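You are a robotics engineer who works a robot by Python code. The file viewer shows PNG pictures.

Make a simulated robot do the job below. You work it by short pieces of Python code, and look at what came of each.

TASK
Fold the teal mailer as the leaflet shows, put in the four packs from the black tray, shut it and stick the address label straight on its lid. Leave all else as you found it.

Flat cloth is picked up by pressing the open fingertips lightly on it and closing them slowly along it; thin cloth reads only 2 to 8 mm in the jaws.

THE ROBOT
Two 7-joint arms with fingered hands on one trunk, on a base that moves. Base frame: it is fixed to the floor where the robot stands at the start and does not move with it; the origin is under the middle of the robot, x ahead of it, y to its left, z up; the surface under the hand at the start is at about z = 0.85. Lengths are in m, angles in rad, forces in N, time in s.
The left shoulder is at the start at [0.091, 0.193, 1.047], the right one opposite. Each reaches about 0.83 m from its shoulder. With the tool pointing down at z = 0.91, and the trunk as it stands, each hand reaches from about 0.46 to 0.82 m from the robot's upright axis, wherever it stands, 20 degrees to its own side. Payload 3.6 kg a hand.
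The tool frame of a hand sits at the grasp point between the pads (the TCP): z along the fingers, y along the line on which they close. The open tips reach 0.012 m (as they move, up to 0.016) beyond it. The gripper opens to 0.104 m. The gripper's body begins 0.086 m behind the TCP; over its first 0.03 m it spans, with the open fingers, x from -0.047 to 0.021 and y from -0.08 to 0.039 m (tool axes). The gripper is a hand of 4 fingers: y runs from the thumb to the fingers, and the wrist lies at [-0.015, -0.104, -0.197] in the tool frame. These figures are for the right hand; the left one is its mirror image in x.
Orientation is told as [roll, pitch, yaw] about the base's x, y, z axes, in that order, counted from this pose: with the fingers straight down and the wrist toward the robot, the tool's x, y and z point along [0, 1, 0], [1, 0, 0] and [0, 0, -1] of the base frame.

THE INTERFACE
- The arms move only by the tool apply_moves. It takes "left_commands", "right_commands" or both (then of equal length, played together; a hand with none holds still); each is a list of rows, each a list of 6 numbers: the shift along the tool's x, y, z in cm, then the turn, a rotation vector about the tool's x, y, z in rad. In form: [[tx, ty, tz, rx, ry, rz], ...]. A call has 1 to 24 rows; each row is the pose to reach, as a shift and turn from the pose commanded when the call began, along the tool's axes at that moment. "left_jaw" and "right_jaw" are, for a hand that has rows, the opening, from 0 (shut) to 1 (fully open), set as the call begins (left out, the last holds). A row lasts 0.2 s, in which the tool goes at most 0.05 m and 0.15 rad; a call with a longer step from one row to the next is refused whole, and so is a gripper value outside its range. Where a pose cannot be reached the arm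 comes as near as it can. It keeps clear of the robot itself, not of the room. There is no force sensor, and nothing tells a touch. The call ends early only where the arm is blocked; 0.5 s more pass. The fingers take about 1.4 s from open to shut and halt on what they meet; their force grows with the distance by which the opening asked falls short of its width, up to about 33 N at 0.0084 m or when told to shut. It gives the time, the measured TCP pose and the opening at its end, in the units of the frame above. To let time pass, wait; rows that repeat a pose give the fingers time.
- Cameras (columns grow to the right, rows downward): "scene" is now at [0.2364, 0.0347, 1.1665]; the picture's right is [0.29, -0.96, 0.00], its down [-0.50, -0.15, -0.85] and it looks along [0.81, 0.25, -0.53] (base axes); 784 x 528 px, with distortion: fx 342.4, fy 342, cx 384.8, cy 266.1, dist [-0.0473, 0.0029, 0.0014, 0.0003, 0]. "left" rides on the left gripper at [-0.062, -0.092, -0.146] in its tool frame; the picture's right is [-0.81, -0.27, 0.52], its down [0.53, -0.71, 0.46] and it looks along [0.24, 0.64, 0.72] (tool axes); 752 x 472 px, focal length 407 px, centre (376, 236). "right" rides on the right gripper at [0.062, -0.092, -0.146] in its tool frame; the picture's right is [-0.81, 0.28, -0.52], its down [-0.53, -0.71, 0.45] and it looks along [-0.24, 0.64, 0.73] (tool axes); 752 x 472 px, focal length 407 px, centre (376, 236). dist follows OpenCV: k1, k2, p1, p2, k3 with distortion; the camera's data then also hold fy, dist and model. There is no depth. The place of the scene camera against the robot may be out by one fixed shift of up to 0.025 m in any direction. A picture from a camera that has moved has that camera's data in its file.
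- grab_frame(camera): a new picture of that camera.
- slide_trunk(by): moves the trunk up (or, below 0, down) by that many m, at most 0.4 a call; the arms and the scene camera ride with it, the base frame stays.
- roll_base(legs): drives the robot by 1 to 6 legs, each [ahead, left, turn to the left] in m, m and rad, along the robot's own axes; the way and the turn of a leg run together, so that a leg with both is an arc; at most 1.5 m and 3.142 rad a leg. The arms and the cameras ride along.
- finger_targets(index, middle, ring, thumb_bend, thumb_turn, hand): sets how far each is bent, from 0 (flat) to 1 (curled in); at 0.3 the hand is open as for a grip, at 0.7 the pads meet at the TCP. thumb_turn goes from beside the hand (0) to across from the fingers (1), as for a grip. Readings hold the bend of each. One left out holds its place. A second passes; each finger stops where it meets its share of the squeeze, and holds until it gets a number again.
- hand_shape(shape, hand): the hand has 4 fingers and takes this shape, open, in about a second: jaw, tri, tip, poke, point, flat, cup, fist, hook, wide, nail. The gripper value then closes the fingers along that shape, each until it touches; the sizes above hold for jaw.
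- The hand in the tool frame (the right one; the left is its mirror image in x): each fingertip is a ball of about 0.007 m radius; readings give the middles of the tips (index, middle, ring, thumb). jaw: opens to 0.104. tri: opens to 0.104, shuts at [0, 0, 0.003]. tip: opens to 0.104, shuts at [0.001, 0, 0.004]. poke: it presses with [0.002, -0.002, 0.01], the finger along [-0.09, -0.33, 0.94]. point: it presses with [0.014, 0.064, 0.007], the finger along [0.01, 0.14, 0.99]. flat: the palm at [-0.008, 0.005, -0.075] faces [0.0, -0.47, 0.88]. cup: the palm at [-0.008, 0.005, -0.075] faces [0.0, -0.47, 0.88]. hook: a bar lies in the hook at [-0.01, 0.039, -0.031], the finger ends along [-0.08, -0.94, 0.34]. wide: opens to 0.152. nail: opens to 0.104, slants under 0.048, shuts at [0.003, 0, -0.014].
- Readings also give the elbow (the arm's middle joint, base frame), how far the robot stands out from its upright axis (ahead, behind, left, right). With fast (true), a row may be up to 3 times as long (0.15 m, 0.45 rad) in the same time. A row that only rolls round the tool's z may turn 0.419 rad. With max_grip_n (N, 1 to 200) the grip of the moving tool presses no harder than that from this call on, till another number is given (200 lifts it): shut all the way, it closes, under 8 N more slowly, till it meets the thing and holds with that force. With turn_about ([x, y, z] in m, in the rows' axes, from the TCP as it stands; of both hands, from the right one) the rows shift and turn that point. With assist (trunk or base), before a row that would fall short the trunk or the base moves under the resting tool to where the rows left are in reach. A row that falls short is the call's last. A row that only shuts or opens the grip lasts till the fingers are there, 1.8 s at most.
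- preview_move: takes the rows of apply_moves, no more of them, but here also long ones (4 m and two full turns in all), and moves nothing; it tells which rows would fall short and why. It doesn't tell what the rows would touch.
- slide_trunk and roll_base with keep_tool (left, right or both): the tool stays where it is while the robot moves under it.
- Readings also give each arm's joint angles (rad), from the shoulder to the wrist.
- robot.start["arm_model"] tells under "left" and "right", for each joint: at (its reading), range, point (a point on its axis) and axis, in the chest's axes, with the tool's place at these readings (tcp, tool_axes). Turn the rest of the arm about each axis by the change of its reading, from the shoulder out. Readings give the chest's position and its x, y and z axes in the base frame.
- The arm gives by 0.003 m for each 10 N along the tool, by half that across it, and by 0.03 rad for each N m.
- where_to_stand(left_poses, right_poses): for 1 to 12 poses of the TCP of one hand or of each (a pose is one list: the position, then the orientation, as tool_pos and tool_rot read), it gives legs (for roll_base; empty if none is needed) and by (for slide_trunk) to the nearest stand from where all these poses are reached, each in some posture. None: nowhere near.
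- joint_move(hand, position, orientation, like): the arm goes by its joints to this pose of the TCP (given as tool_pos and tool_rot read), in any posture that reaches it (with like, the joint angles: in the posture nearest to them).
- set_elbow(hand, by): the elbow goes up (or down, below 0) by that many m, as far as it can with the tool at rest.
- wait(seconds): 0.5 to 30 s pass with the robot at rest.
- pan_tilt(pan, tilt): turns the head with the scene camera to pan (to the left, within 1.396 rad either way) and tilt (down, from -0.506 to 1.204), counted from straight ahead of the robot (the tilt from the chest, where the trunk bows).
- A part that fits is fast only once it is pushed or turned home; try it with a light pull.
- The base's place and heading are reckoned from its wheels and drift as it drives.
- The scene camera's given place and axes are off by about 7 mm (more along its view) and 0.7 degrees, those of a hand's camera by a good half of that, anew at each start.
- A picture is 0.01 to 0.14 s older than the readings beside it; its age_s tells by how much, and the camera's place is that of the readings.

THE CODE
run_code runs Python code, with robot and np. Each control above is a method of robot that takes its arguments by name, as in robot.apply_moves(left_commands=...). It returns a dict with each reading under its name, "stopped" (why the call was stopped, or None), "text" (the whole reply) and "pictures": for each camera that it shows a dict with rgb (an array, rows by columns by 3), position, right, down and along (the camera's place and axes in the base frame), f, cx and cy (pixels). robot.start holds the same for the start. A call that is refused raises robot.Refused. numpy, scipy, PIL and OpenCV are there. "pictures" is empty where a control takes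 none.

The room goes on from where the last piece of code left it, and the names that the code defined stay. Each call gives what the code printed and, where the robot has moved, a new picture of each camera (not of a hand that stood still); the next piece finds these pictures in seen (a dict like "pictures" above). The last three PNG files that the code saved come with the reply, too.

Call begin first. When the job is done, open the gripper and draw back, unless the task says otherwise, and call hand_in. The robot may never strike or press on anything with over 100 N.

Request:
begin()

```text
The code runs in /workdir/runs/start0.
time_s: 0.0
left_tool_pos: [0.4714, 0.2971, 1.1384]
left_tool_rot: [0.0, -0.001, -0.002]
left_finger_gap: 0.1039
left_shape: jaw
left_bend: [0.3, 0.3, 0.3, 0.3, 0.97]
left_fingertips: [[-0.0065, 0.0574, 0.0029], [0.0113, 0.0588, 0.004], [0.0283, 0.0593, -0.0003], [0.0002, -0.0592, 0.0019]]
left_joint angles: [2.41, 1.035, -0.792, 1.808, 1.443, -2.011, 0.661]
left_elbow: [0.2608, 0.448, 1.1051]
right_tool_pos: [0.5166, -0.2341, 1.1119]
right_tool_rot: [0.001, 0.0, -0.002]
right_finger_gap: 0.1036
right_shape: jaw
right_bend: [0.3, 0.3, 0.3, 0.3, 0.97]
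right_fingertips: [[0.006, 0.0578, 0.0036], [-0.011, 0.0585, 0.0041], [-0.0282, 0.0587, -0.0005], [0.0005, -0.0593, 0.0015]]
right_joint angles: [2.285, 0.833, -0.756, 1.803, 1.276, -2.011, 0.754]
right_elbow: [0.3116, -0.4107, 1.0871]
trunk travel left (down, up): [-0.275, 0.261]
robot x, y, heading: [-0.0043, -0.0017, 0.001]
stands out: [0.593, 0.288, 0.527, 0.489]
chest position: [0.0747, 0.0002, 1.0596]
chest axes: [[0.8142, 0.0, -0.5806], [0.0, 1.0, 0.0], [0.5806, 0.0, 0.8142]]
head pan, tilt: [0.298, 0.553]
at 0 s; pictures: scene, right, left
```

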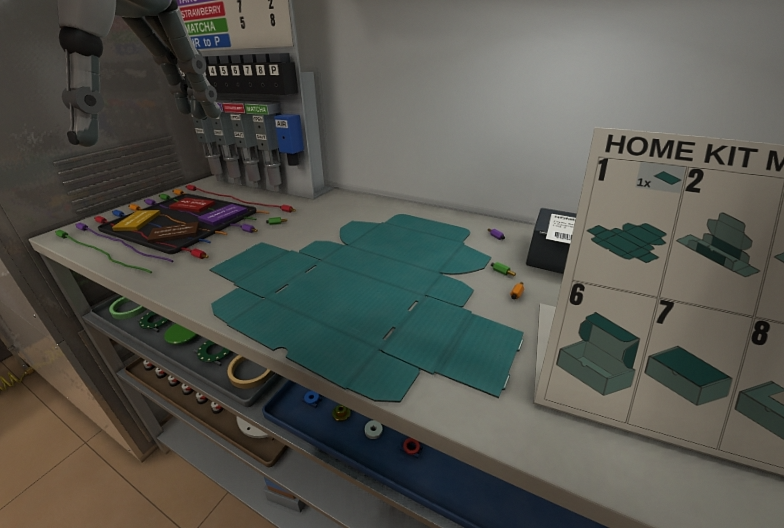

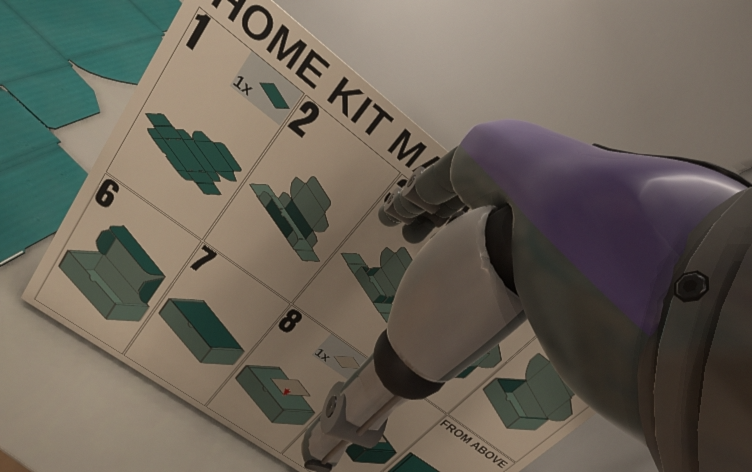

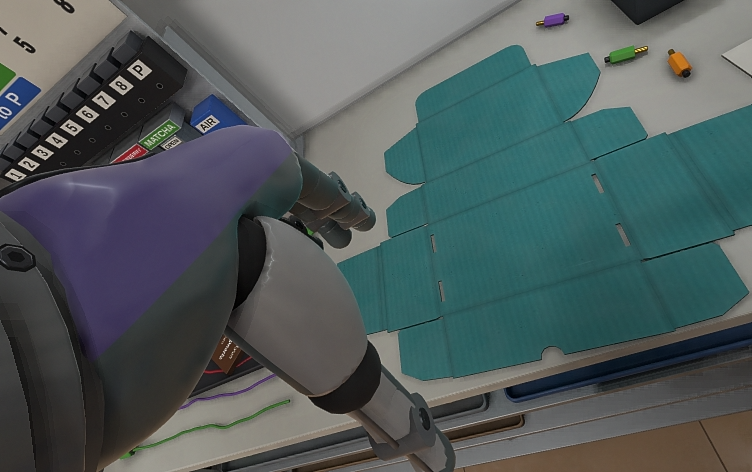

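```python
from PIL import Image
import json, time, cv2
print(robot.start.keys())
print(robot.start['arm_model'])
for k,v in robot.start['pictures'].items():
    print(k,{a:b for a,b in v.items() if a!='rgb'})
r=robot.pan_tilt(pan=-0.35,tilt=0.45)
print(r['text'])
p=r['pictures']['scene']
Image.fromarray(p['rgb']).resize((1568,1056),Image.LANCZOS).save('a.png')
```

```text
dict_keys(['stopped', 'text', 'time_s', 'left_tool_pos', 'left_tool_rot', 'left_finger_gap', 'left_shape', 'left_bend', 'left_fingertips', 'left_joint angles', 'left_elbow', 'right_tool_pos', 'right_tool_rot', 'right_finger_gap', 'right_shape', 'right_bend', 'right_fingertips', 'right_joint angles', 'right_elbow', 'trunk travel left (down, up)', 'robot x, y, heading', 'stands out', 'chest position', 'chest axes', 'head pan, tilt', 'pictures', 'arm_model'])
{'left': {'at': [2.4103, 1.03463, -0.79308, 1.80868, 1.44409, -2.0101, 0.66165], 'range': [[-1.15192, 2.96706], [-0.40143, 2.56563], [-2.56563, 2.56563], [0.03491, 2.51327], [-2.86234, 2.86234], [-2.00713, 2.00713], [-3.00197, 3.00197]], 'point': [[0.02, 0.1246, 0.0], [0.02, 0.1926, 0.0], [0.0519, 0.2731, 0.0356], [0.1232, 0.4502, 0.1456], [0.1145, 0.4208, 0.2373], [0.0772, 0.3118, 0.3957], [0.1296, 0.3119, 0.3791]], 'axis': [[0.0, -1.0, 0.0], [-0.7443, 0.0, 0.6678], [-0.3412, -0.8596, -0.3803], [0.9331, -0.3585, -0.0268], [0.1905, 0.5563, -0.8088], [-0.1845, -0.7889, -0.5861], [-0.9537, -0.0005, 0.3009]], 'slides': [False, False, False, False, False, False, False], 'tcp': [0.2767, 0.2969, 0.2957], 'tool_axes': [[-0.0004, 1.0, 0.0003], [0.8142, 0.0002, 0.5806], [0.5806, 0.0004, -0.8142]]}, 'right': {'at': [2.28429, 0.832, -0.75573, 1.80275, 1.27584, -2.0101, 0.75381], 'range': [[-1.15192, 2.96706], [-0.40143, 2.56563], [-2.56563, 2.56563], [0.03491,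 2.51327], [-2.86234, 2.86234], [-2.00713, 2.00713], [-3.00197, 3.00197]], 'point': [[0.02, -0.1246, 0.0], [0.02, -0.1926, 0.0], [0.0677, -0.2618, 0.0412], [0.1761, -0.4098, 0.1632], [0.1709, -0.3706, 0.2514], [0.1302, -0.2493, 0.3997], [0.1827, -0.2493, 0.3832]], 'axis': [[0.0, -1.0, 0.0], [0.6545, 0.0, -0.7561], [0.5091, -0.7393, 0.4407], [-0.8557, -0.49, 0.1665], [-0.2074, 0.6195, 0.7571], [0.2048, -0.7293, 0.6528], [0.954, -0.0005, -0.2999]], 'slides': [False, False, False, False, False, False, False], 'tcp': [0.3299, -0.2344, 0.2999], 'tool_axes': [[0.0005, 1.0, 0.0001], [0.8136, -0.0005, 0.5814], [0.5814, -0.0003, -0.8136]]}}
scene {'position': array([0.2364, 0.0347, 1.1665]), 'right': array([ 0.294 , -0.9558,  0.    ]), 'down': array([-0.5025, -0.1546, -0.8506]), 'along': array([ 0.813 ,  0.2501, -0.5258]), 'f': 342.4, 'cx': 384.8, 'cy': 266.1, 'fy': 342.0, 'dist': array([-0.0473,  0.0029,  0.0014,  0.0003,  0.    ]), 'model': 'radial', 'age_s': 0.072}
right {'position': array([ 0.4246, -0.1727,  1.2575]), 'right': array([ 0.2743, -0.8108,  0.517 ]), 'down': array([-0.7136, -0.5321, -0.4558]), 'along': array([ 0.6446, -0.2439, -0.7246]), 'f': 407.0, 'cx': 376.0, 'cy': 236.0, 'age_s': 0.065}
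left {'position': array([0.3781, 0.2336, 1.2868]), 'right': array([-0.2738, -0.8108, -0.5173]), 'down': array([-0.7131,  0.5321, -0.4566]), 'along': array([ 0.6454,  0.2439, -0.7239]), 'f': 407.0, 'cx': 376.0, 'cy': 236.0, 'age_s': 0.068}
time_s: 1.4
left_tool_pos: [0.4714, 0.2972, 1.1384]
left_tool_rot: [0.0, -0.001, -0.002]
left_finger_gap: 0.1039
left_shape: jaw
left_bend: [0.3, 0.3, 0.3, 0.3, 0.97]
left_fingertips: [[-0.0065, 0.0574, 0.0029], [0.0113, 0.0588, 0.004], [0.0283, 0.0593, -0.0003], [0.0002, -0.0592, 0.0019]]
left_joint angles: [2.41, 1.035, -0.792, 1.808, 1.443, -2.011, 0.661]
left_elbow: [0.2608, 0.448, 1.1051]
right_tool_pos: [0.5166, -0.2341, 1.1119]
right_tool_rot: [0.001, 0.0, -0.002]
right_finger_gap: 0.1036
right_shape: jaw
right_bend: [0.3, 0.3, 0.3, 0.3, 0.97]
right_fingertips: [[0.006, 0.0578, 0.0036], [-0.011, 0.0585, 0.0041], [-0.0282, 0.0587, -0.0005], [0.0005, -0.0593, 0.0015]]
right_joint angles: [2.285, 0.833, -0.756, 1.803, 1.276, -2.011, 0.754]
right_elbow: [0.3116, -0.4107, 1.0871]
trunk travel left (down, up): [-0.275, 0.261]
robot x, y, heading: [-0.0043, -0.0017, 0.001]
stands out: [0.593, 0.288, 0.527, 0.489]
chest position: [0.0747, 0.0002, 1.0596]
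chest axes: [[0.8142, 0.0, -0.5806], [0.0, 1.0, 0.0], [0.5806, 0.0, 0.8142]]
head pan, tilt: [-0.349, 0.452]
Traceback (most recent call last):
  File "code1", line 10, in <module>
    p=r['pictures']['scene']
      ~~~~~~~~~~~~~^^^^^^^^^
KeyError: 'scene'
at 1 s; pictures: scene
```

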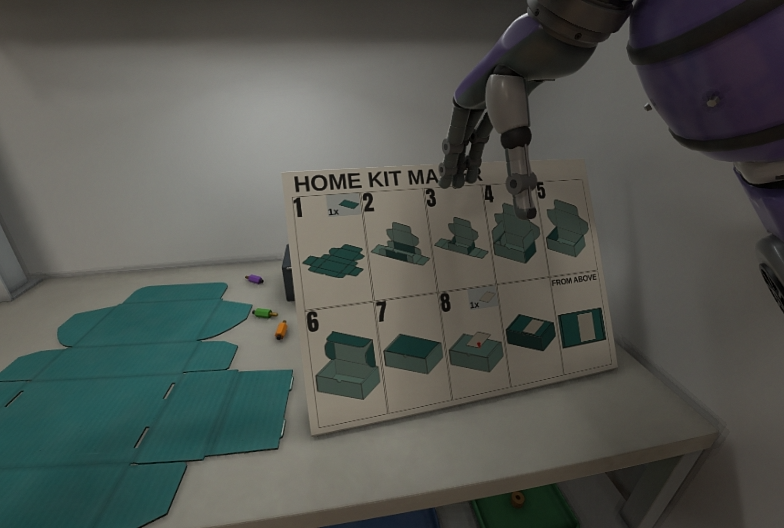

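```python
def crop(img,box,scale,name,gain=1.0):
    im=Image.fromarray(np.clip(img.astype(float)*gain,0,255).astype(np.uint8)).crop(box)
    im=im.resize((int(im.width*scale),int(im.height*scale)),Image.BICUBIC); im.save(name); return im
p=seen['scene']
crop(p['rgb'],(280,160,630,440),4,'a.png',1.8)
crop(robot.start['pictures']['right']['rgb'],(20,60,420,460),3,'b.png',1.5)
crop(robot.start['pictures']['scene']['rgb'],(520,120,784,460),4,'c.png',1.7)
```

```text
at 1 s; pictures: a.png, b.png, c.png
```

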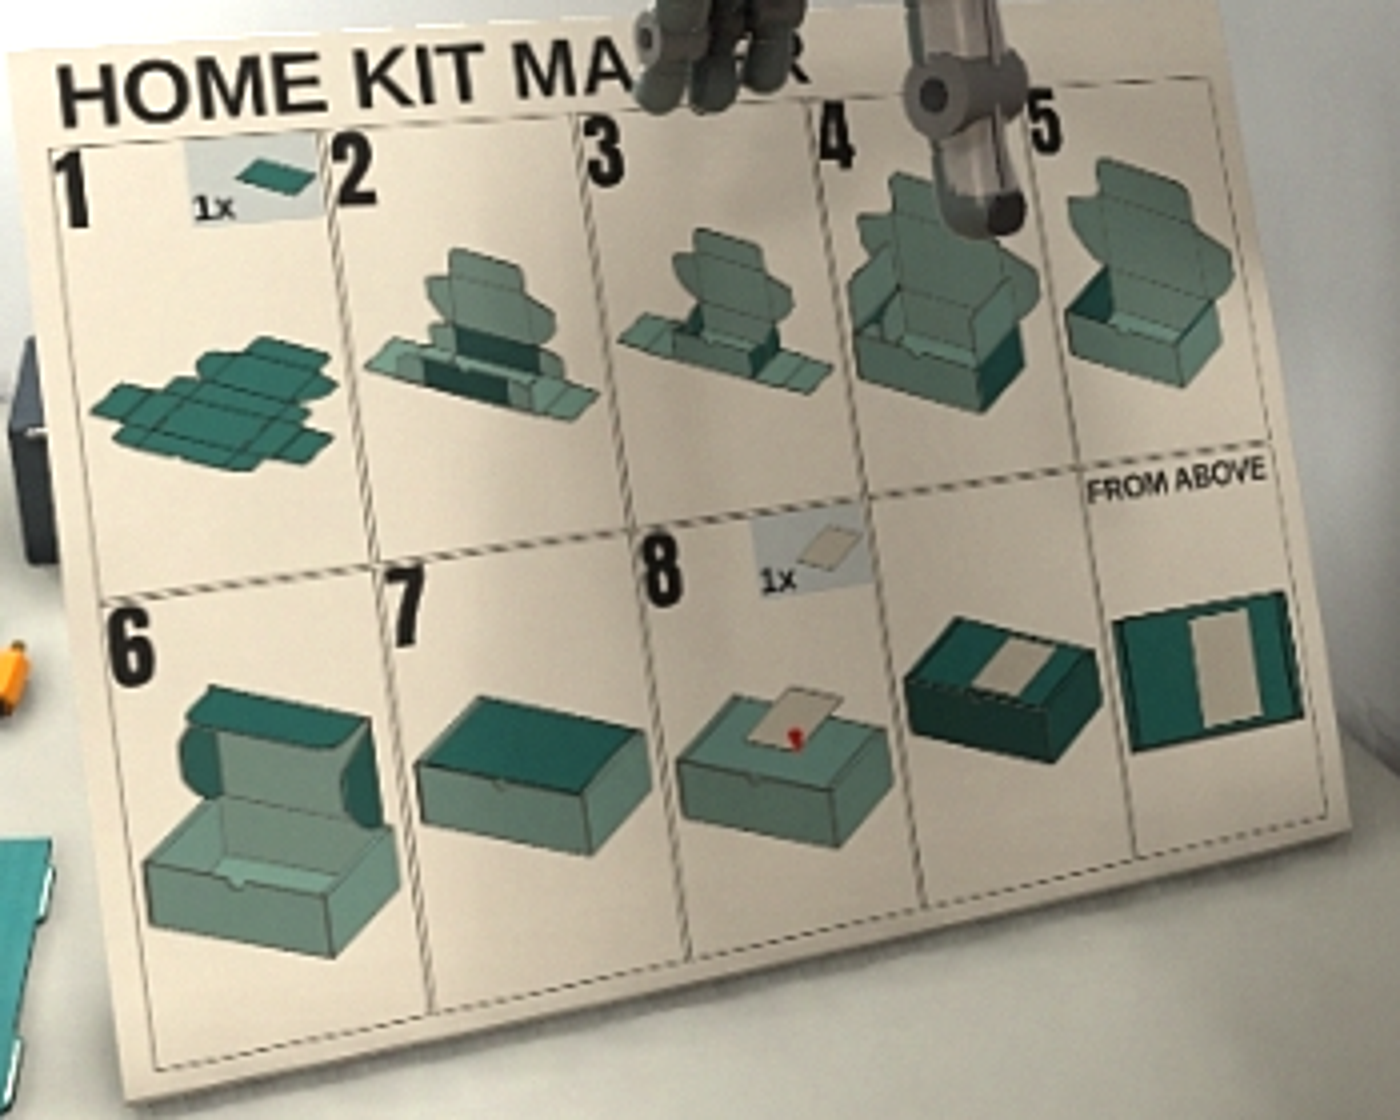

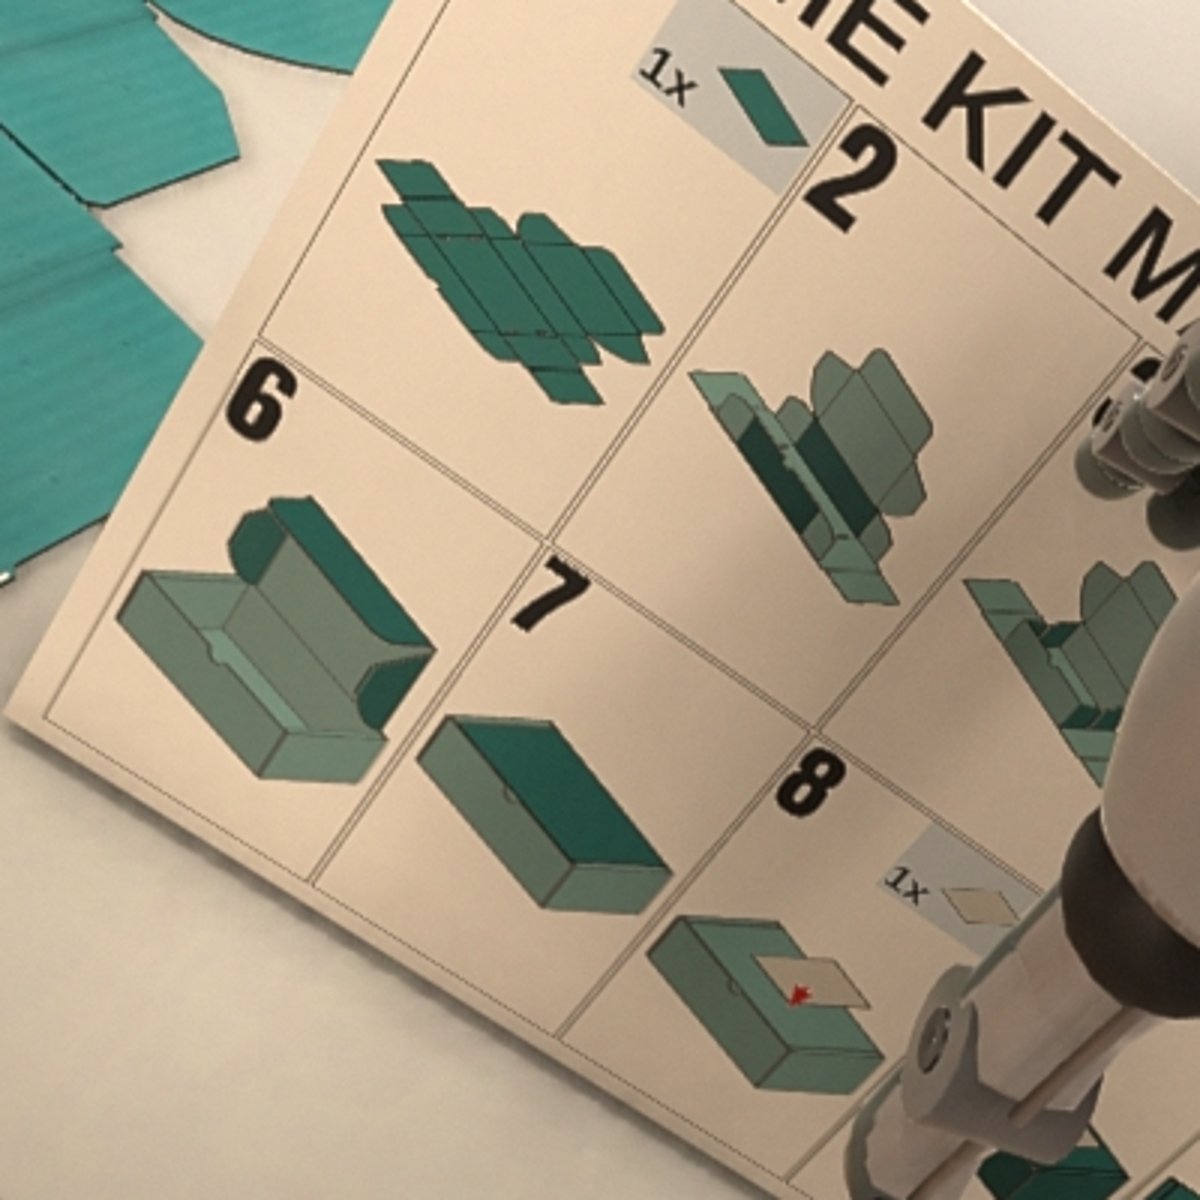

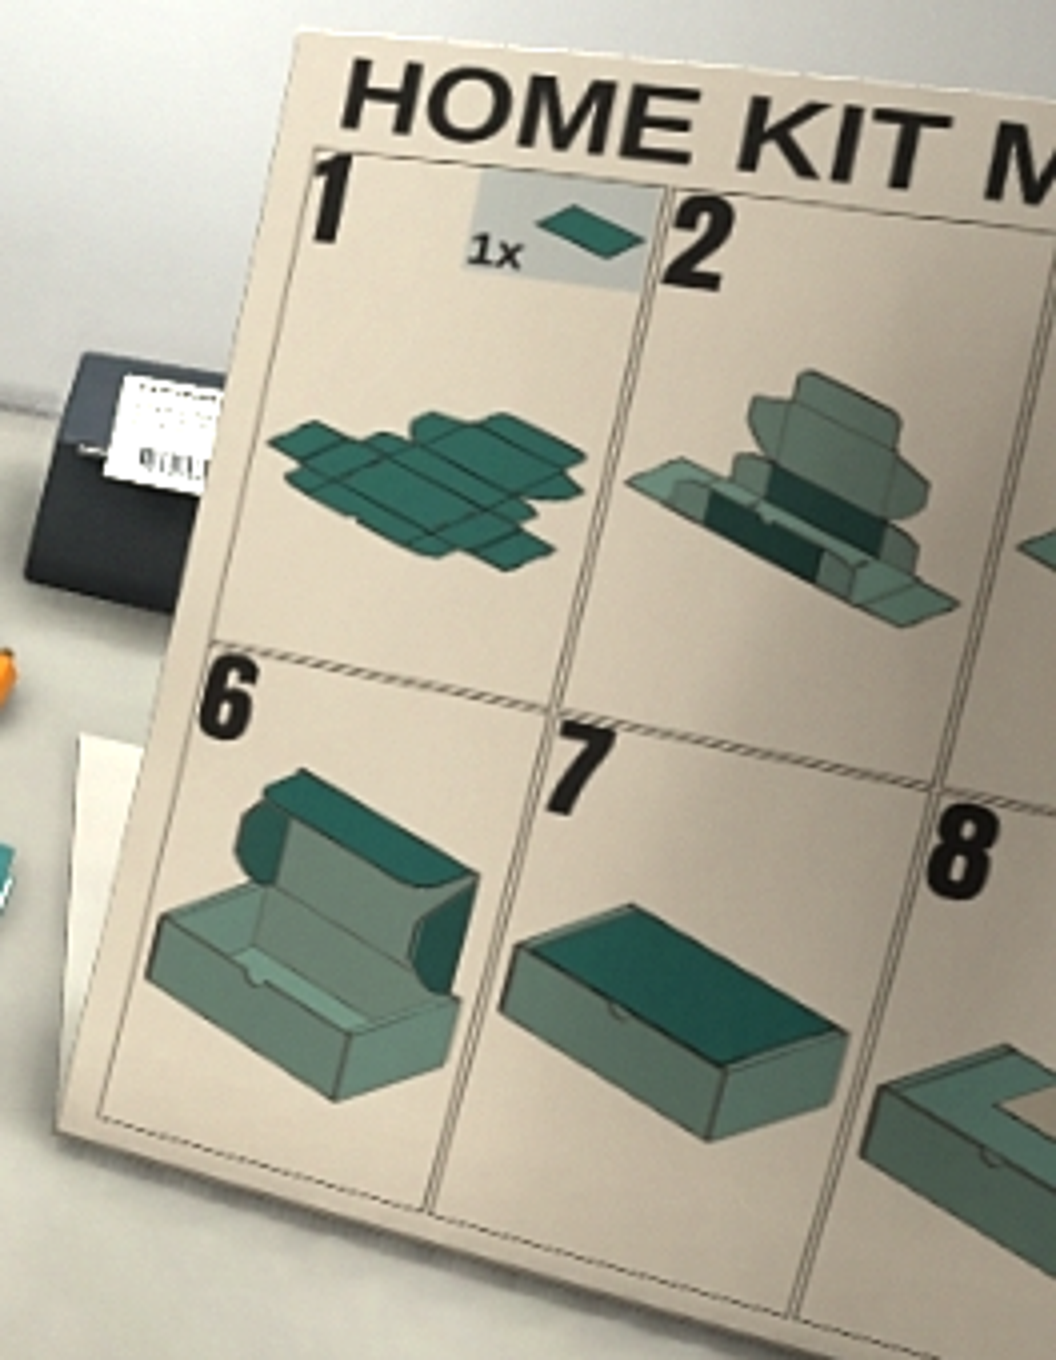

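```python
from scipy.spatial.transform import Rotation as Rot, Slerp
from PIL import ImageDraw
R0=np.array([[0,1,0],[1,0,0],[0,0,-1.]]).T
def rpy2R(r): return Rot.from_euler('xyz',r).as_matrix()@R0
def R2rpy(R): return Rot.from_matrix(R@R0.T).as_euler('xyz')
def camK(p):
    return np.array([[p['f'],0,p['cx']],[0,p.get('fy',p['f']),p['cy']],[0,0,1.]]), np.array(p.get('dist',np.zeros(5)),float)
def camR(p):
    M=np.array([p['right'],p['down'],p['along']],float); U,S,V=np.linalg.svd(M); return U@V
def ray(p,uv):
    K,D=camK(p); uv=np.array(uv,float).reshape(-1,1,2)
    n=cv2.undistortPointsIter(uv,K,D,None,None,(3,50,1e-9)).reshape(-1,2) if hasattr(cv2,'undistortPointsIter') else cv2.undistortPoints(uv,K,D).reshape(-1,2)
    d=np.c_[n,np.ones(len(n))]@camR(p); return d/np.linalg.norm(d,axis=1)[:,None]
def onz(p,uv,z):
    d=ray(p,uv); t=(z-p['position'][2])/d[:,2]; return np.squeeze(p['position']+d*t[:,None])
def proj(p,X):
    K,D=camK(p); X=np.array(X,float).reshape(-1,3); c=(X-p['position'])@camR(p).T
    x=c[:,0]/c[:,2]; y=c[:,1]/c[:,2]; r2=x*x+y*y; k=1+D[0]*r2+D[1]*r2**2+D[4]*r2**3
    xd=x*k+2*D[2]*x*y+D[3]*(r2+2*x*x); yd=y*k+D[2]*(r2+2*y*y)+2*D[3]*x*y
    return np.c_[K[0,0]*xd+K[0,2],K[1,1]*yd+K[1,2]]
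def tri(obs):
    A=np.zeros((3,3));b=np.zeros(3)
    for p,uv in obs:
        d=ray(p,uv)[0];M=np.eye(3)-np.outer(d,d);A+=M;b+=M@p['position']
    X=np.linalg.solve(A,b); return X,[np.round(proj(p,X)[0]-uv,1) for p,uv in obs]
def grab(c):
    r=robot.grab_frame(camera=c); return r['pictures'][c]
def ortho(p,z,xr,yr,res=0.0005,gain=1.3):
    xs=np.arange(xr[1],xr[0],-res); ys=np.arange(yr[1],yr[0],-res)
    Y,X=np.meshgrid(ys,xs); P=np.stack([X,Y,np.full_like(X,z)],-1).reshape(-1,3)
    uv=proj(p,P).reshape(X.shape+(2,)).astype(np.float32)
    im=cv2.remap(p['rgb'],uv[...,0],uv[...,1],cv2.INTER_CUBIC)
    return np.clip(im*gain,0,255).astype(np.uint8)
def gridimg(im,xr,yr,res,step=0.05):
    I=Image.fromarray(im); d=ImageDraw.Draw(I)
    for x in np.arange(np.ceil(xr[0]/step)*step,xr[1],step):
        for y in np.arange(np.ceil(yr[0]/step)*step,yr[1],step):
            u=(yr[1]-y)/res; v=(xr[1]-x)/res
            d.line([(u-4,v),(u+4,v)],fill=(255,0,0)); d.line([(u,v-4),(u,v+4)],fill=(255,0,0))
        d.text((2,(xr[1]-x)/res),'%.2f'%x,fill=(255,255,0))
    for y in np.arange(np.ceil(yr[0]/step)*step,yr[1],step): d.text(((yr[1]-y)/res,2),'%.2f'%y,fill=(255,255,0))
    return I
robot.pan_tilt(pan=0.35,tilt=0.75); s1=grab('scene')
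robot.pan_tilt(pan=0.85,tilt=0.55); s2=grab('scene')
crop(s2['rgb'],(0,0,784,528),2,'b.png',1.5)
robot.pan_tilt(pan=0.35,tilt=0.75)
xr=(0.25,1.0);yr=(-0.3,0.8)
gridimg(ortho(s1,0.85,xr,yr,0.0007),xr,yr,0.0007).save('a.png')
gridimg(ortho(robot.start['pictures']['left'],0.85,xr,yr,0.0007),xr,yr,0.0007).save('c.png')
```

```text
at 6 s; pictures: scene, b.png, a.png, c.png
```

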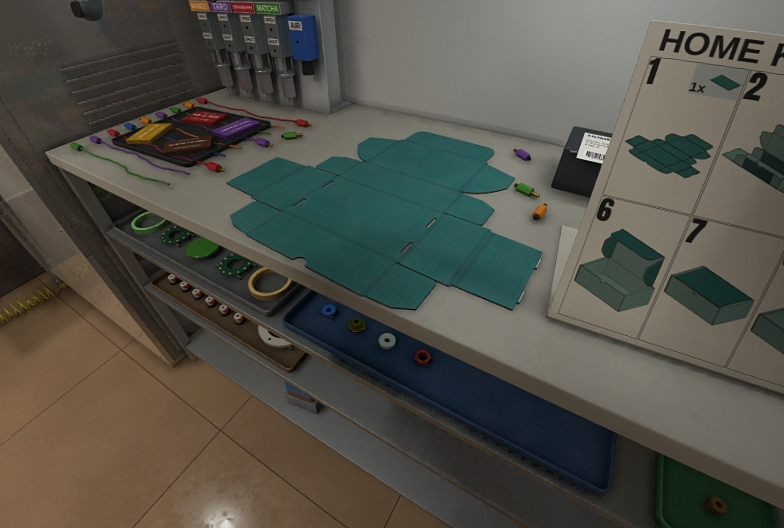

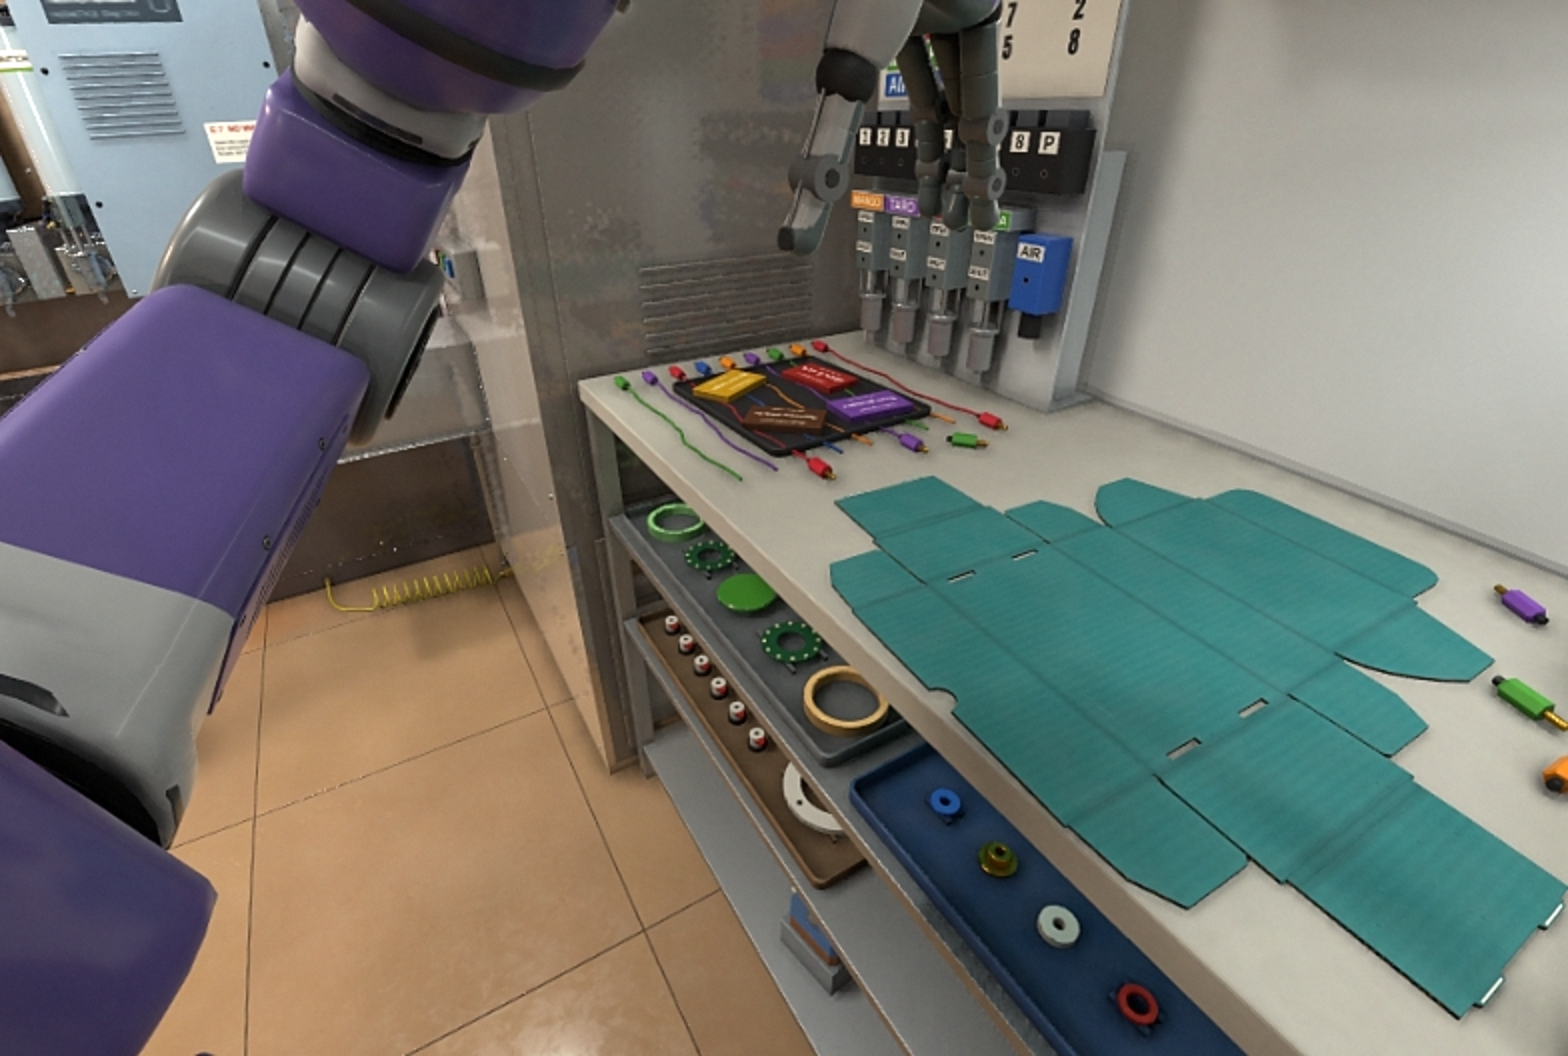

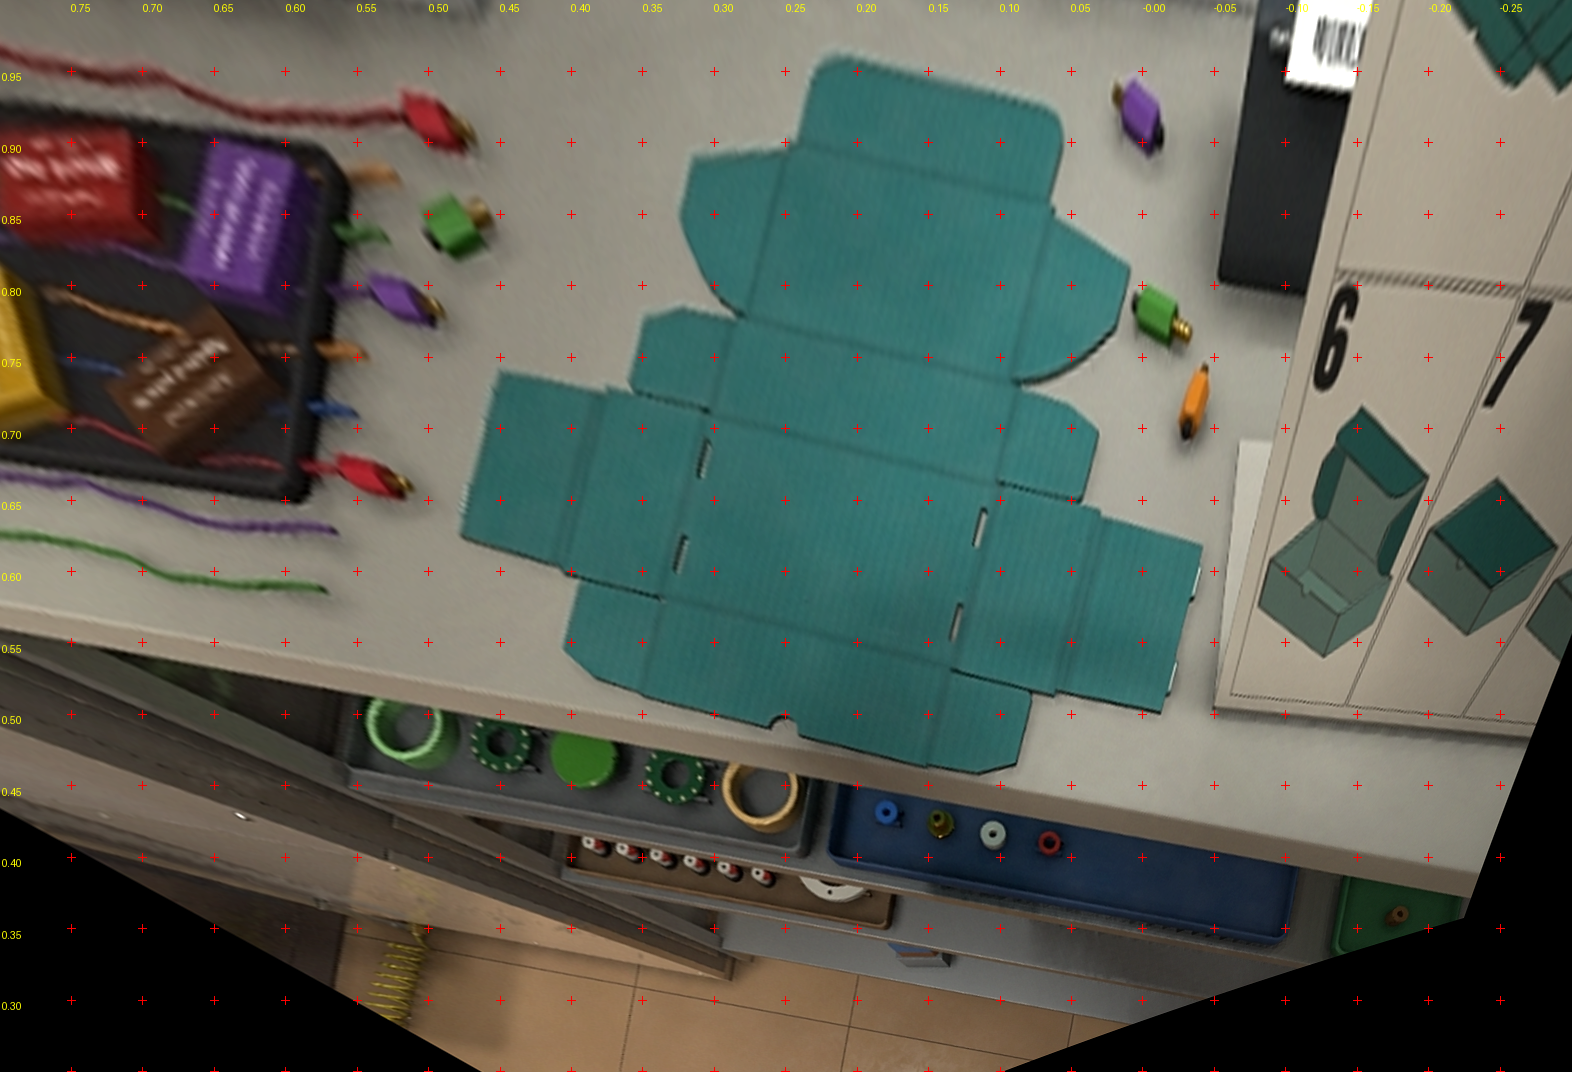

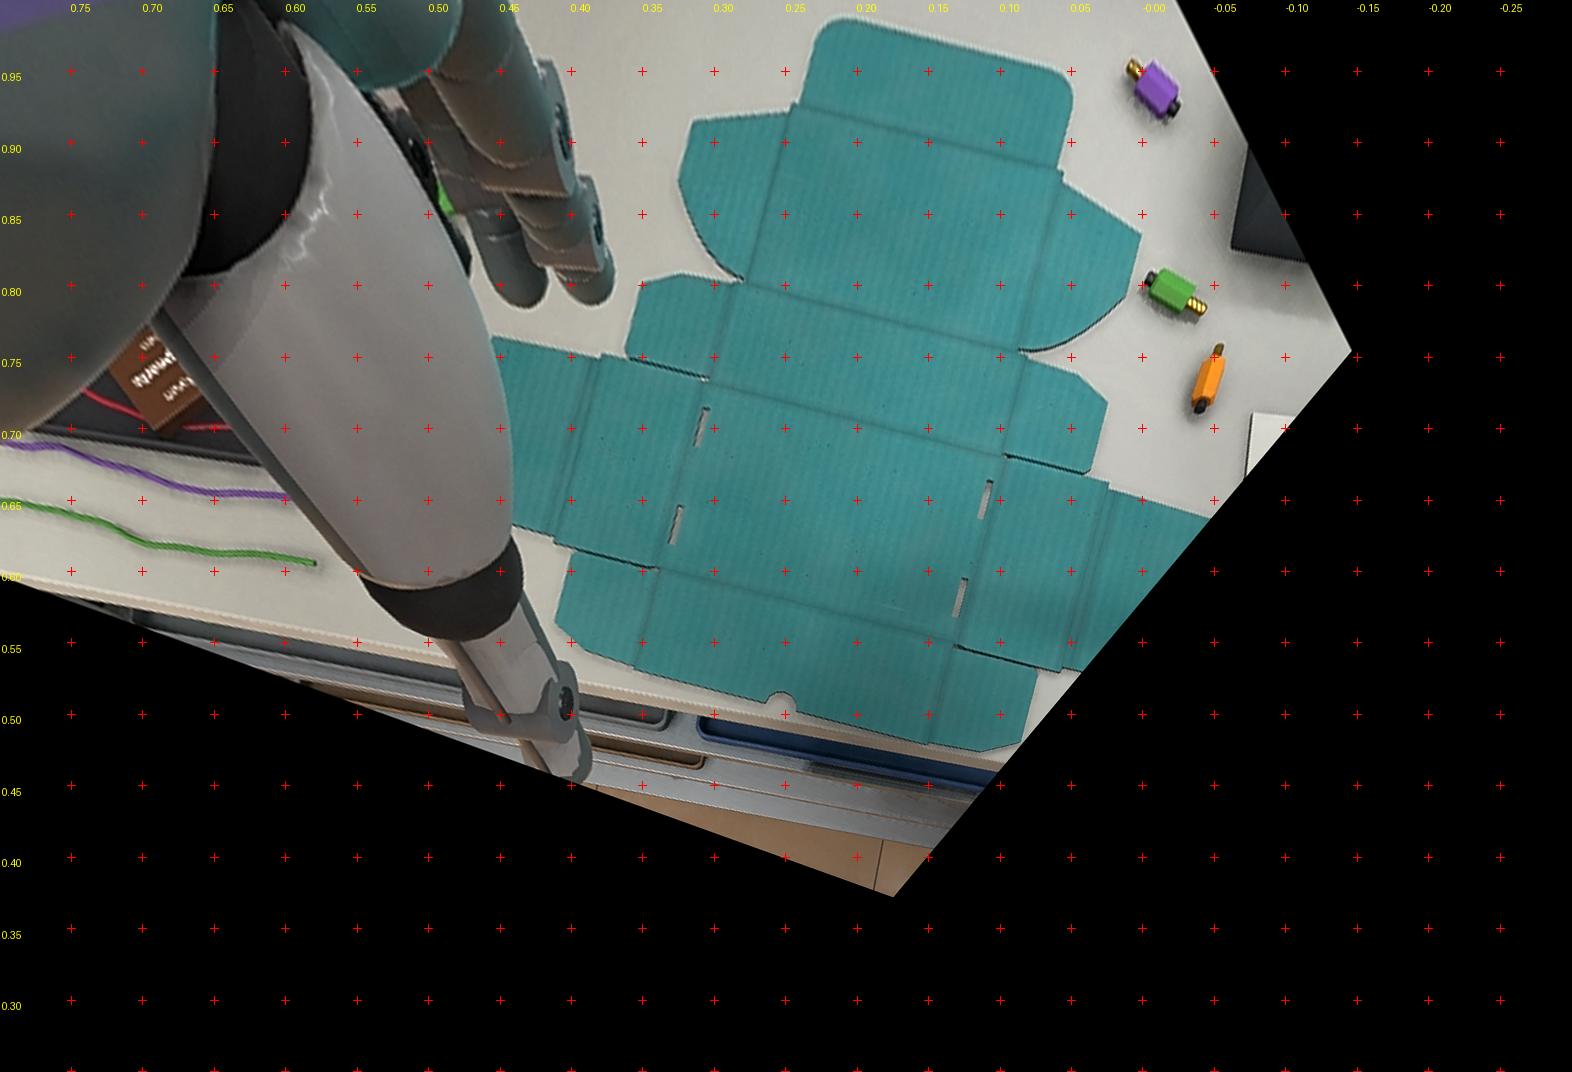

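```python
print('machine floor corner',onz(s2,[(305,385),(250,290)],0.0))
print('table corners',onz(s2,[(290,191),(430,166),(545,198),(780,291)],0.85))
robot.pan_tilt(pan=1.35,tilt=0.9); s3=grab('scene')
robot.pan_tilt(pan=0.0,tilt=1.2); s4=grab('scene')
Image.fromarray(np.hstack([s3['rgb'],s4['rgb']])).save('a.png')
robot.pan_tilt(pan=0.1,tilt=0.5)
```

```text
machine floor corner [[0.58018672 1.02650536 0.        ]
 [0.68467903 1.84616114 0.        ]]
table corners [[ 0.61106917  0.95778213  0.85      ]
 [ 1.09813945  0.87381759  0.85      ]
 [ 1.09945648  0.45916988  0.85      ]
 [ 0.99375361 -0.02055774  0.85      ]]
at 11 s; pictures: scene, a.png
```

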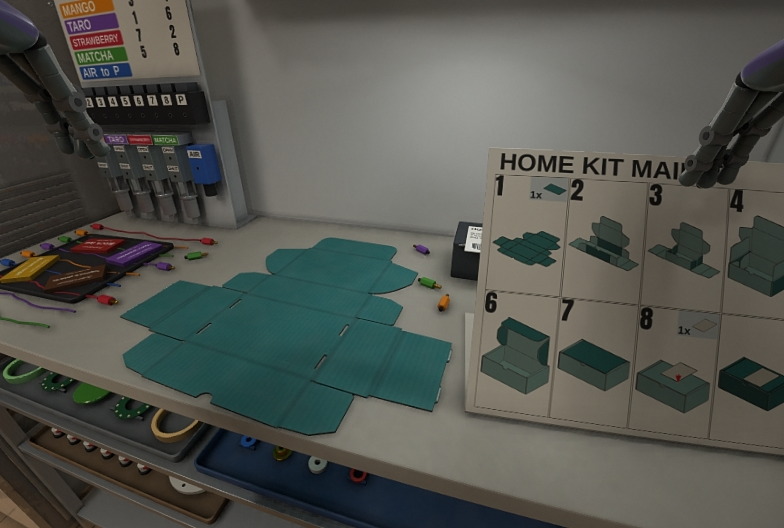

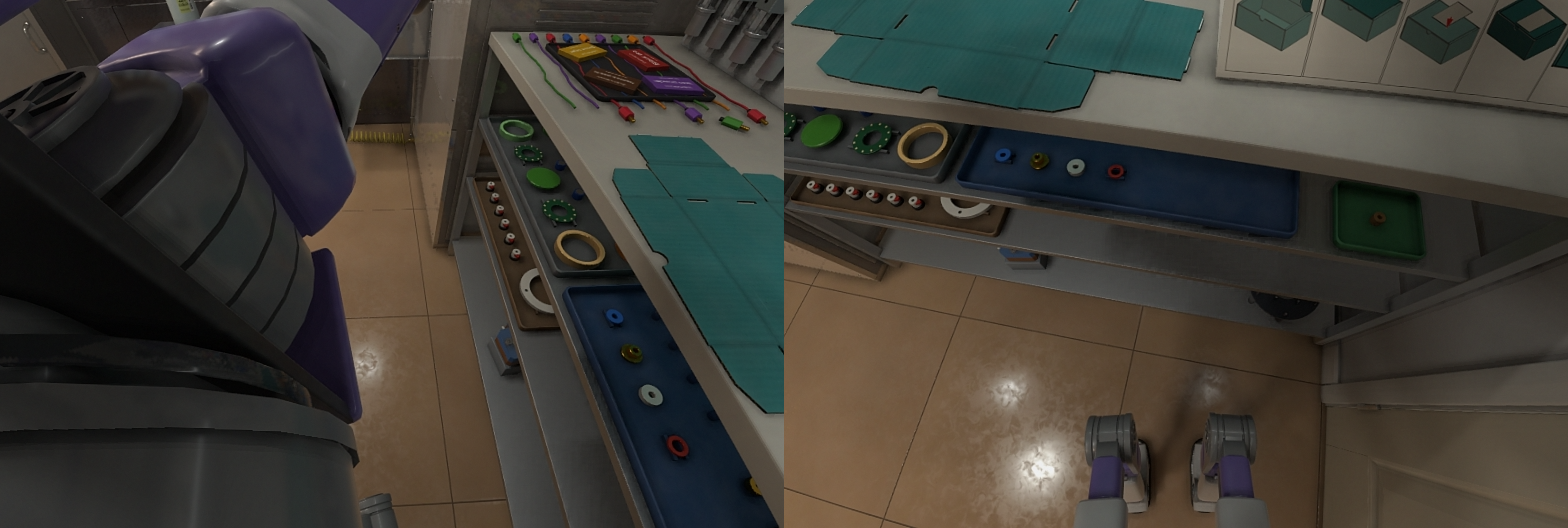

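```python
s5=seen['scene']
r=robot.roll_base(legs=[[0.0,0.37,0.0],[0.06,0.0,-0.262]])
print(r['text'])
r=robot.pan_tilt(pan=0.0,tilt=0.65)
```

```text
time_s: 15.6
left_tool_pos: [0.595, 0.5179, 1.1386]
left_tool_rot: [0.0, 0.001, -0.268]
left_finger_gap: 0.1039
left_shape: jaw
left_bend: [0.3, 0.3, 0.3, 0.3, 0.97]
left_fingertips: [[-0.0065, 0.0574, 0.0029], [0.0113, 0.0588, 0.004], [0.0283, 0.0593, -0.0003], [0.0002, -0.0592, 0.0019]]
left_joint angles: [2.41, 1.035, -0.792, 1.808, 1.443, -2.011, 0.661]
left_elbow: [0.4303, 0.7238, 1.1053]
right_tool_pos: [0.4972, -0.0074, 1.1101]
right_tool_rot: [0.002, 0.002, -0.271]
right_finger_gap: 0.1036
right_shape: jaw
right_bend: [0.3, 0.3, 0.3, 0.3, 0.97]
right_fingertips: [[0.006, 0.0578, 0.0036], [-0.011, 0.0585, 0.0041], [-0.0282, 0.0587, -0.0005], [0.0005, -0.0593, 0.0015]]
right_joint angles: [2.285, 0.833, -0.756, 1.803, 1.276, -2.011, 0.754]
right_elbow: [0.2482, -0.1227, 1.0892]
trunk travel left (down, up): [-0.275, 0.261]
robot x, y, heading: [0.0619, 0.3536, -0.268]
stands out: [0.594, 0.288, 0.527, 0.489]
chest position: [0.1334, 0.3372, 1.0582]
chest axes: [[0.7846, -0.2168, -0.5809], [0.2664, 0.9639, 0.0001], [0.5599, -0.1548, 0.814]]
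head pan, tilt: [0.101, 0.499]
at 17 s; pictures: scene, right, left
```

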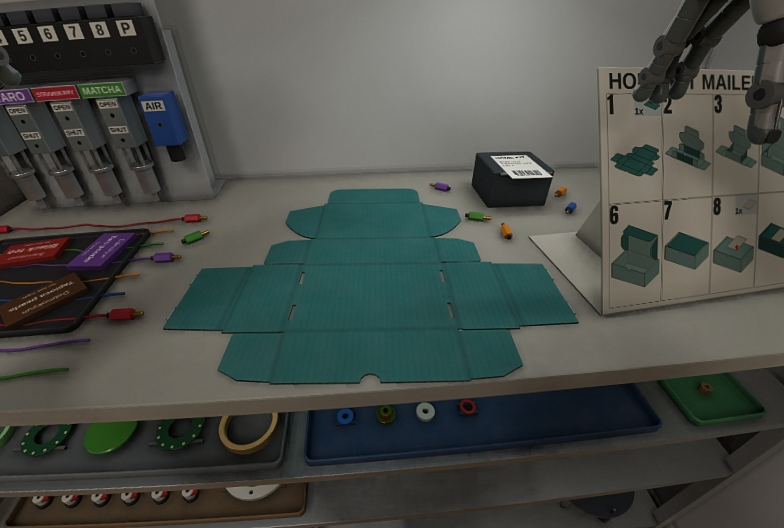

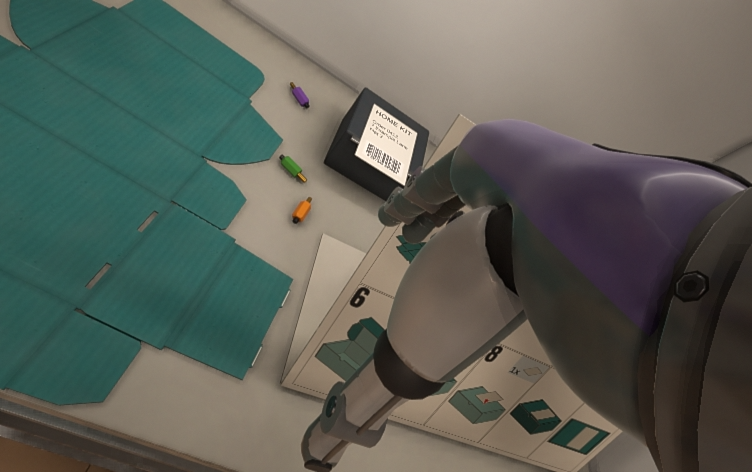

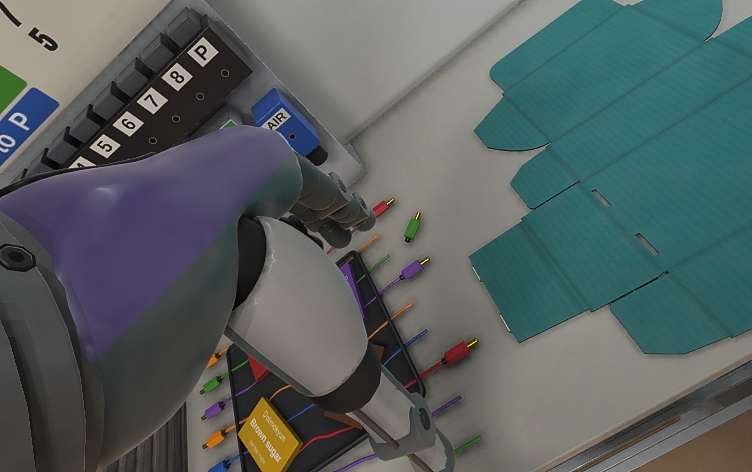

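```python
W0=np.array([0.0619,0.3536,0.]); WY=-0.268
RW=Rot.from_euler('z',WY).as_matrix()
def toW(p): return (np.array(p,float)-W0)@RW
def fromW(p): return np.array(p,float)@RW.T+W0
np.set_printoptions(precision=4,suppress=True,linewidth=160)
ST={}
def upd(r):
    for k,v in r.items():
        if k not in('pictures','text'): ST[k]=v
    return r
def meas(h): return toW(ST[h+'_tool_pos']), RW.T@rpy2R(ST[h+'_tool_rot'])
def tips(h):
    p,R=meas(h); return p+np.array(ST[h+'_fingertips'])@R.T
def picW(p):
    q=dict(p); q['position']=toW(p['position'])
    for k in('right','down','along'): q[k]=np.array(p[k])@RW
    return q
def grab(c):
    r=robot.grab_frame(camera=c); upd(r); q=picW(r['pictures'][c]); q['cam']=c
    q['L']=meas('left'); q['R']=meas('right'); q['tipsL']=tips('left'); q['tipsR']=tips('right'); q['pt']=ST.get('head pan, tilt')
    return q
def E(roll=0,pitch=0,yaw=0): return rpy2R(np.radians([roll,pitch,yaw]))
upd(robot.wait(seconds=0.5))
CMD={h:meas(h) for h in('left','right')}
def sync(*hs):
    for h in (hs or('left','right')): CMD[h]=meas(h)
def interp(a,b,t):
    rv=Rot.from_matrix(a[1].T@b[1]).as_rotvec()
    return a[0]+(b[0]-a[0])*t, a[1]@Rot.from_rotvec(rv*t).as_matrix()
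def dist2(a,b): return np.linalg.norm(a[0]-b[0]), np.linalg.norm(Rot.from_matrix(a[1].T@b[1]).as_rotvec())
def rowof(c,t): return list(np.r_[(t[0]-c[0])@c[1]*100, Rot.from_matrix(c[1].T@t[1]).as_rotvec()].astype(float))
def stat(*hs):
    for h in (hs or('left','right')):
        p,R=meas(h); d=dist2(CMD[h],(p,R))
        print(h,'pos',p,'rpy',np.degrees(R2rpy(R)).round(1),'err mm',((p-CMD[h][0])*1000).round(1),'deg %.1f'%np.degrees(d[1]),'gap',ST[h+'_finger_gap'],'bend',ST[h+'_bend'],'q',ST[h+'_joint angles'])
def go(L=None,R=None,v=0.03,w=0.12,lj=None,rj=None,hold=0,**kw):
    """L,R: a pose (pos,Rmat) or list of poses; played together"""
    way={}
    for h,x in(('left',L),('right',R)):
        if x is None: continue
        if isinstance(x,tuple): x=[x]
        cur=CMD[h]; o=[]
        for a in x:
            cur=(np.array(a[0],float) if a[0] is not None else cur[0], a[1] if a[1] is not None else cur[1]); o.append(cur)
        way[h]=o
    n=max(len(x) for x in way.values())
    for h in way: way[h]=way[h]+[way[h][-1]]*(n-len(way[h]))
    seq={h:[] for h in way}; prev={h:CMD[h] for h in way}
    for i in range(n):
        k=1
        for h in way:
            d,a=dist2(prev[h],way[h][i]); k=max(k,int(np.ceil(d/v-1e-6)),int(np.ceil(a/w-1e-6)))
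        for h in way:
            seq[h]+=[interp(prev[h],way[h][i],(j+1)/k) for j in range(k)]; prev[h]=way[h][i]
    for h in way: seq[h]+=[seq[h][-1]]*hold
    N=len(next(iter(seq.values()))); i=0; r=None
    while i<N:
        args=dict(kw); m=min(24,N-i)
        while any(dist2(CMD[h],s)[1]>2.8 for h in seq for s in seq[h][i:i+m]): m-=1
        for h in seq: args[h+'_commands']=[rowof(CMD[h],s) for s in seq[h][i:i+m]]
        if i==0:
            if lj is not None: args['left_jaw']=lj
            if rj is not None: args['right_jaw']=rj
        r=upd(robot.apply_moves(**args))
        if r['stopped']:
            print('STOPPED:',r['stopped']); sync(*seq.keys()); raise RuntimeError('stopped: '+str(r['stopped']))
        for h in seq: CMD[h]=seq[h][i+m-1]
        i+=m
    return r
def prev(L=None,R=None):
    args={}
    for h,x in(('left',L),('right',R)):
        if x is None: continue
        if isinstance(x,tuple): x=[x]
        args[h+'_commands']=[rowof(CMD[h],(np.array(a[0],float),a[1])) for a in x]
    r=robot.preview_move(**args); print(r['text'] if isinstance(r,dict) else r); return r
stat()
prev(L=([0.52,0.16,1.0],E()),R=([0.52,-0.16,1.0],E()))
sc=picW(seen['scene']); rc=picW(seen['right']); lc=picW(seen['left'])
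print(tri([(rc,(282,386)),(sc,(604,315))]), tri([(rc,(461,114)),(sc,(598,68))]))
print(tri([(rc,(323,234)),(sc,(529,237))]))
```

```text
left pos [0.4705 0.2995 1.1388] rpy [ 0.   0.1 -0.1] err mm [0. 0. 0.] deg 0.0 gap 0.1039 bend [0.3, 0.3, 0.3, 0.3, 0.97] q [2.41, 1.035, -0.792, 1.808, 1.443, -2.011, 0.661]
right pos [ 0.5151 -0.233   1.1104] rpy [ 0.1  0.  -0.2] err mm [0. 0. 0.] deg 0.0 gap 0.1036 bend [0.3, 0.3, 0.3, 0.3, 0.97] q [2.285, 0.833, -0.756, 1.803, 1.276, -2.011, 0.754]
every row is in reach
left fingertips at the last pose, as now bent (base frame): [[0.66, 0.349, 0.997], [0.665, 0.365, 0.996], [0.671, 0.381, 1.0], [0.548, 0.386, 0.998]]
right fingertips at the last pose, as now bent (base frame): [[0.578, 0.053, 0.998], [0.575, 0.036, 0.997], [0.57, 0.02, 1.001], [0.464, 0.078, 0.999]]
(array([ 0.5481, -0.2784,  0.8413]), [array([2.2, 7.1]), array([-5.6, -2.9])]) (array([ 0.6975, -0.2512,  1.1086]), [array([1.3, 8. ]), array([-3.8, -3.1])])
(array([ 0.7412, -0.2465,  0.8392]), [array([1.5, 4.8]), array([-3.2, -2.2])])
at 17 s; pictures: scene
```

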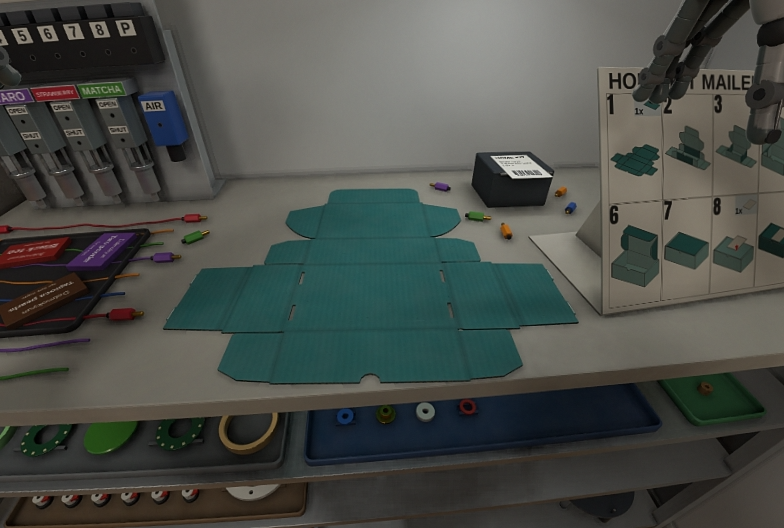

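```python
go(L=[([0.48,0.22,1.10],E()),([0.50,0.17,1.03],E())],R=[([0.48,-0.16,1.10],E()),([0.50,-0.13,1.03],E())])
stat(); print(toW(ST['left_elbow']),toW(ST['right_elbow']))
cal=[grab('left'),grab('right'),grab('scene')]
```

```text
left pos [0.4994 0.1706 1.0292] rpy [ 0.   0.1 -0.1] err mm [-0.6  0.6 -0.8] deg 0.1 gap 0.1039 bend [0.3, 0.3, 0.3, 0.3, 0.97] q [2.356, 0.906, -1.136, 2.08, 1.339, -1.751, 1.091]
right pos [ 0.4988 -0.1288  1.0318] rpy [ 0.1  0.  -0.2] err mm [-1.2  1.2  1.8] deg 0.2 gap 0.1039 bend [0.3, 0.3, 0.3, 0.3, 0.97] q [2.436, 0.813, -1.229, 2.066, 1.351, -1.737, 1.187]
[0.2977 0.4248 1.098 ] [ 0.3103 -0.3992  1.1165]
at 19 s; pictures: scene, right, left
```

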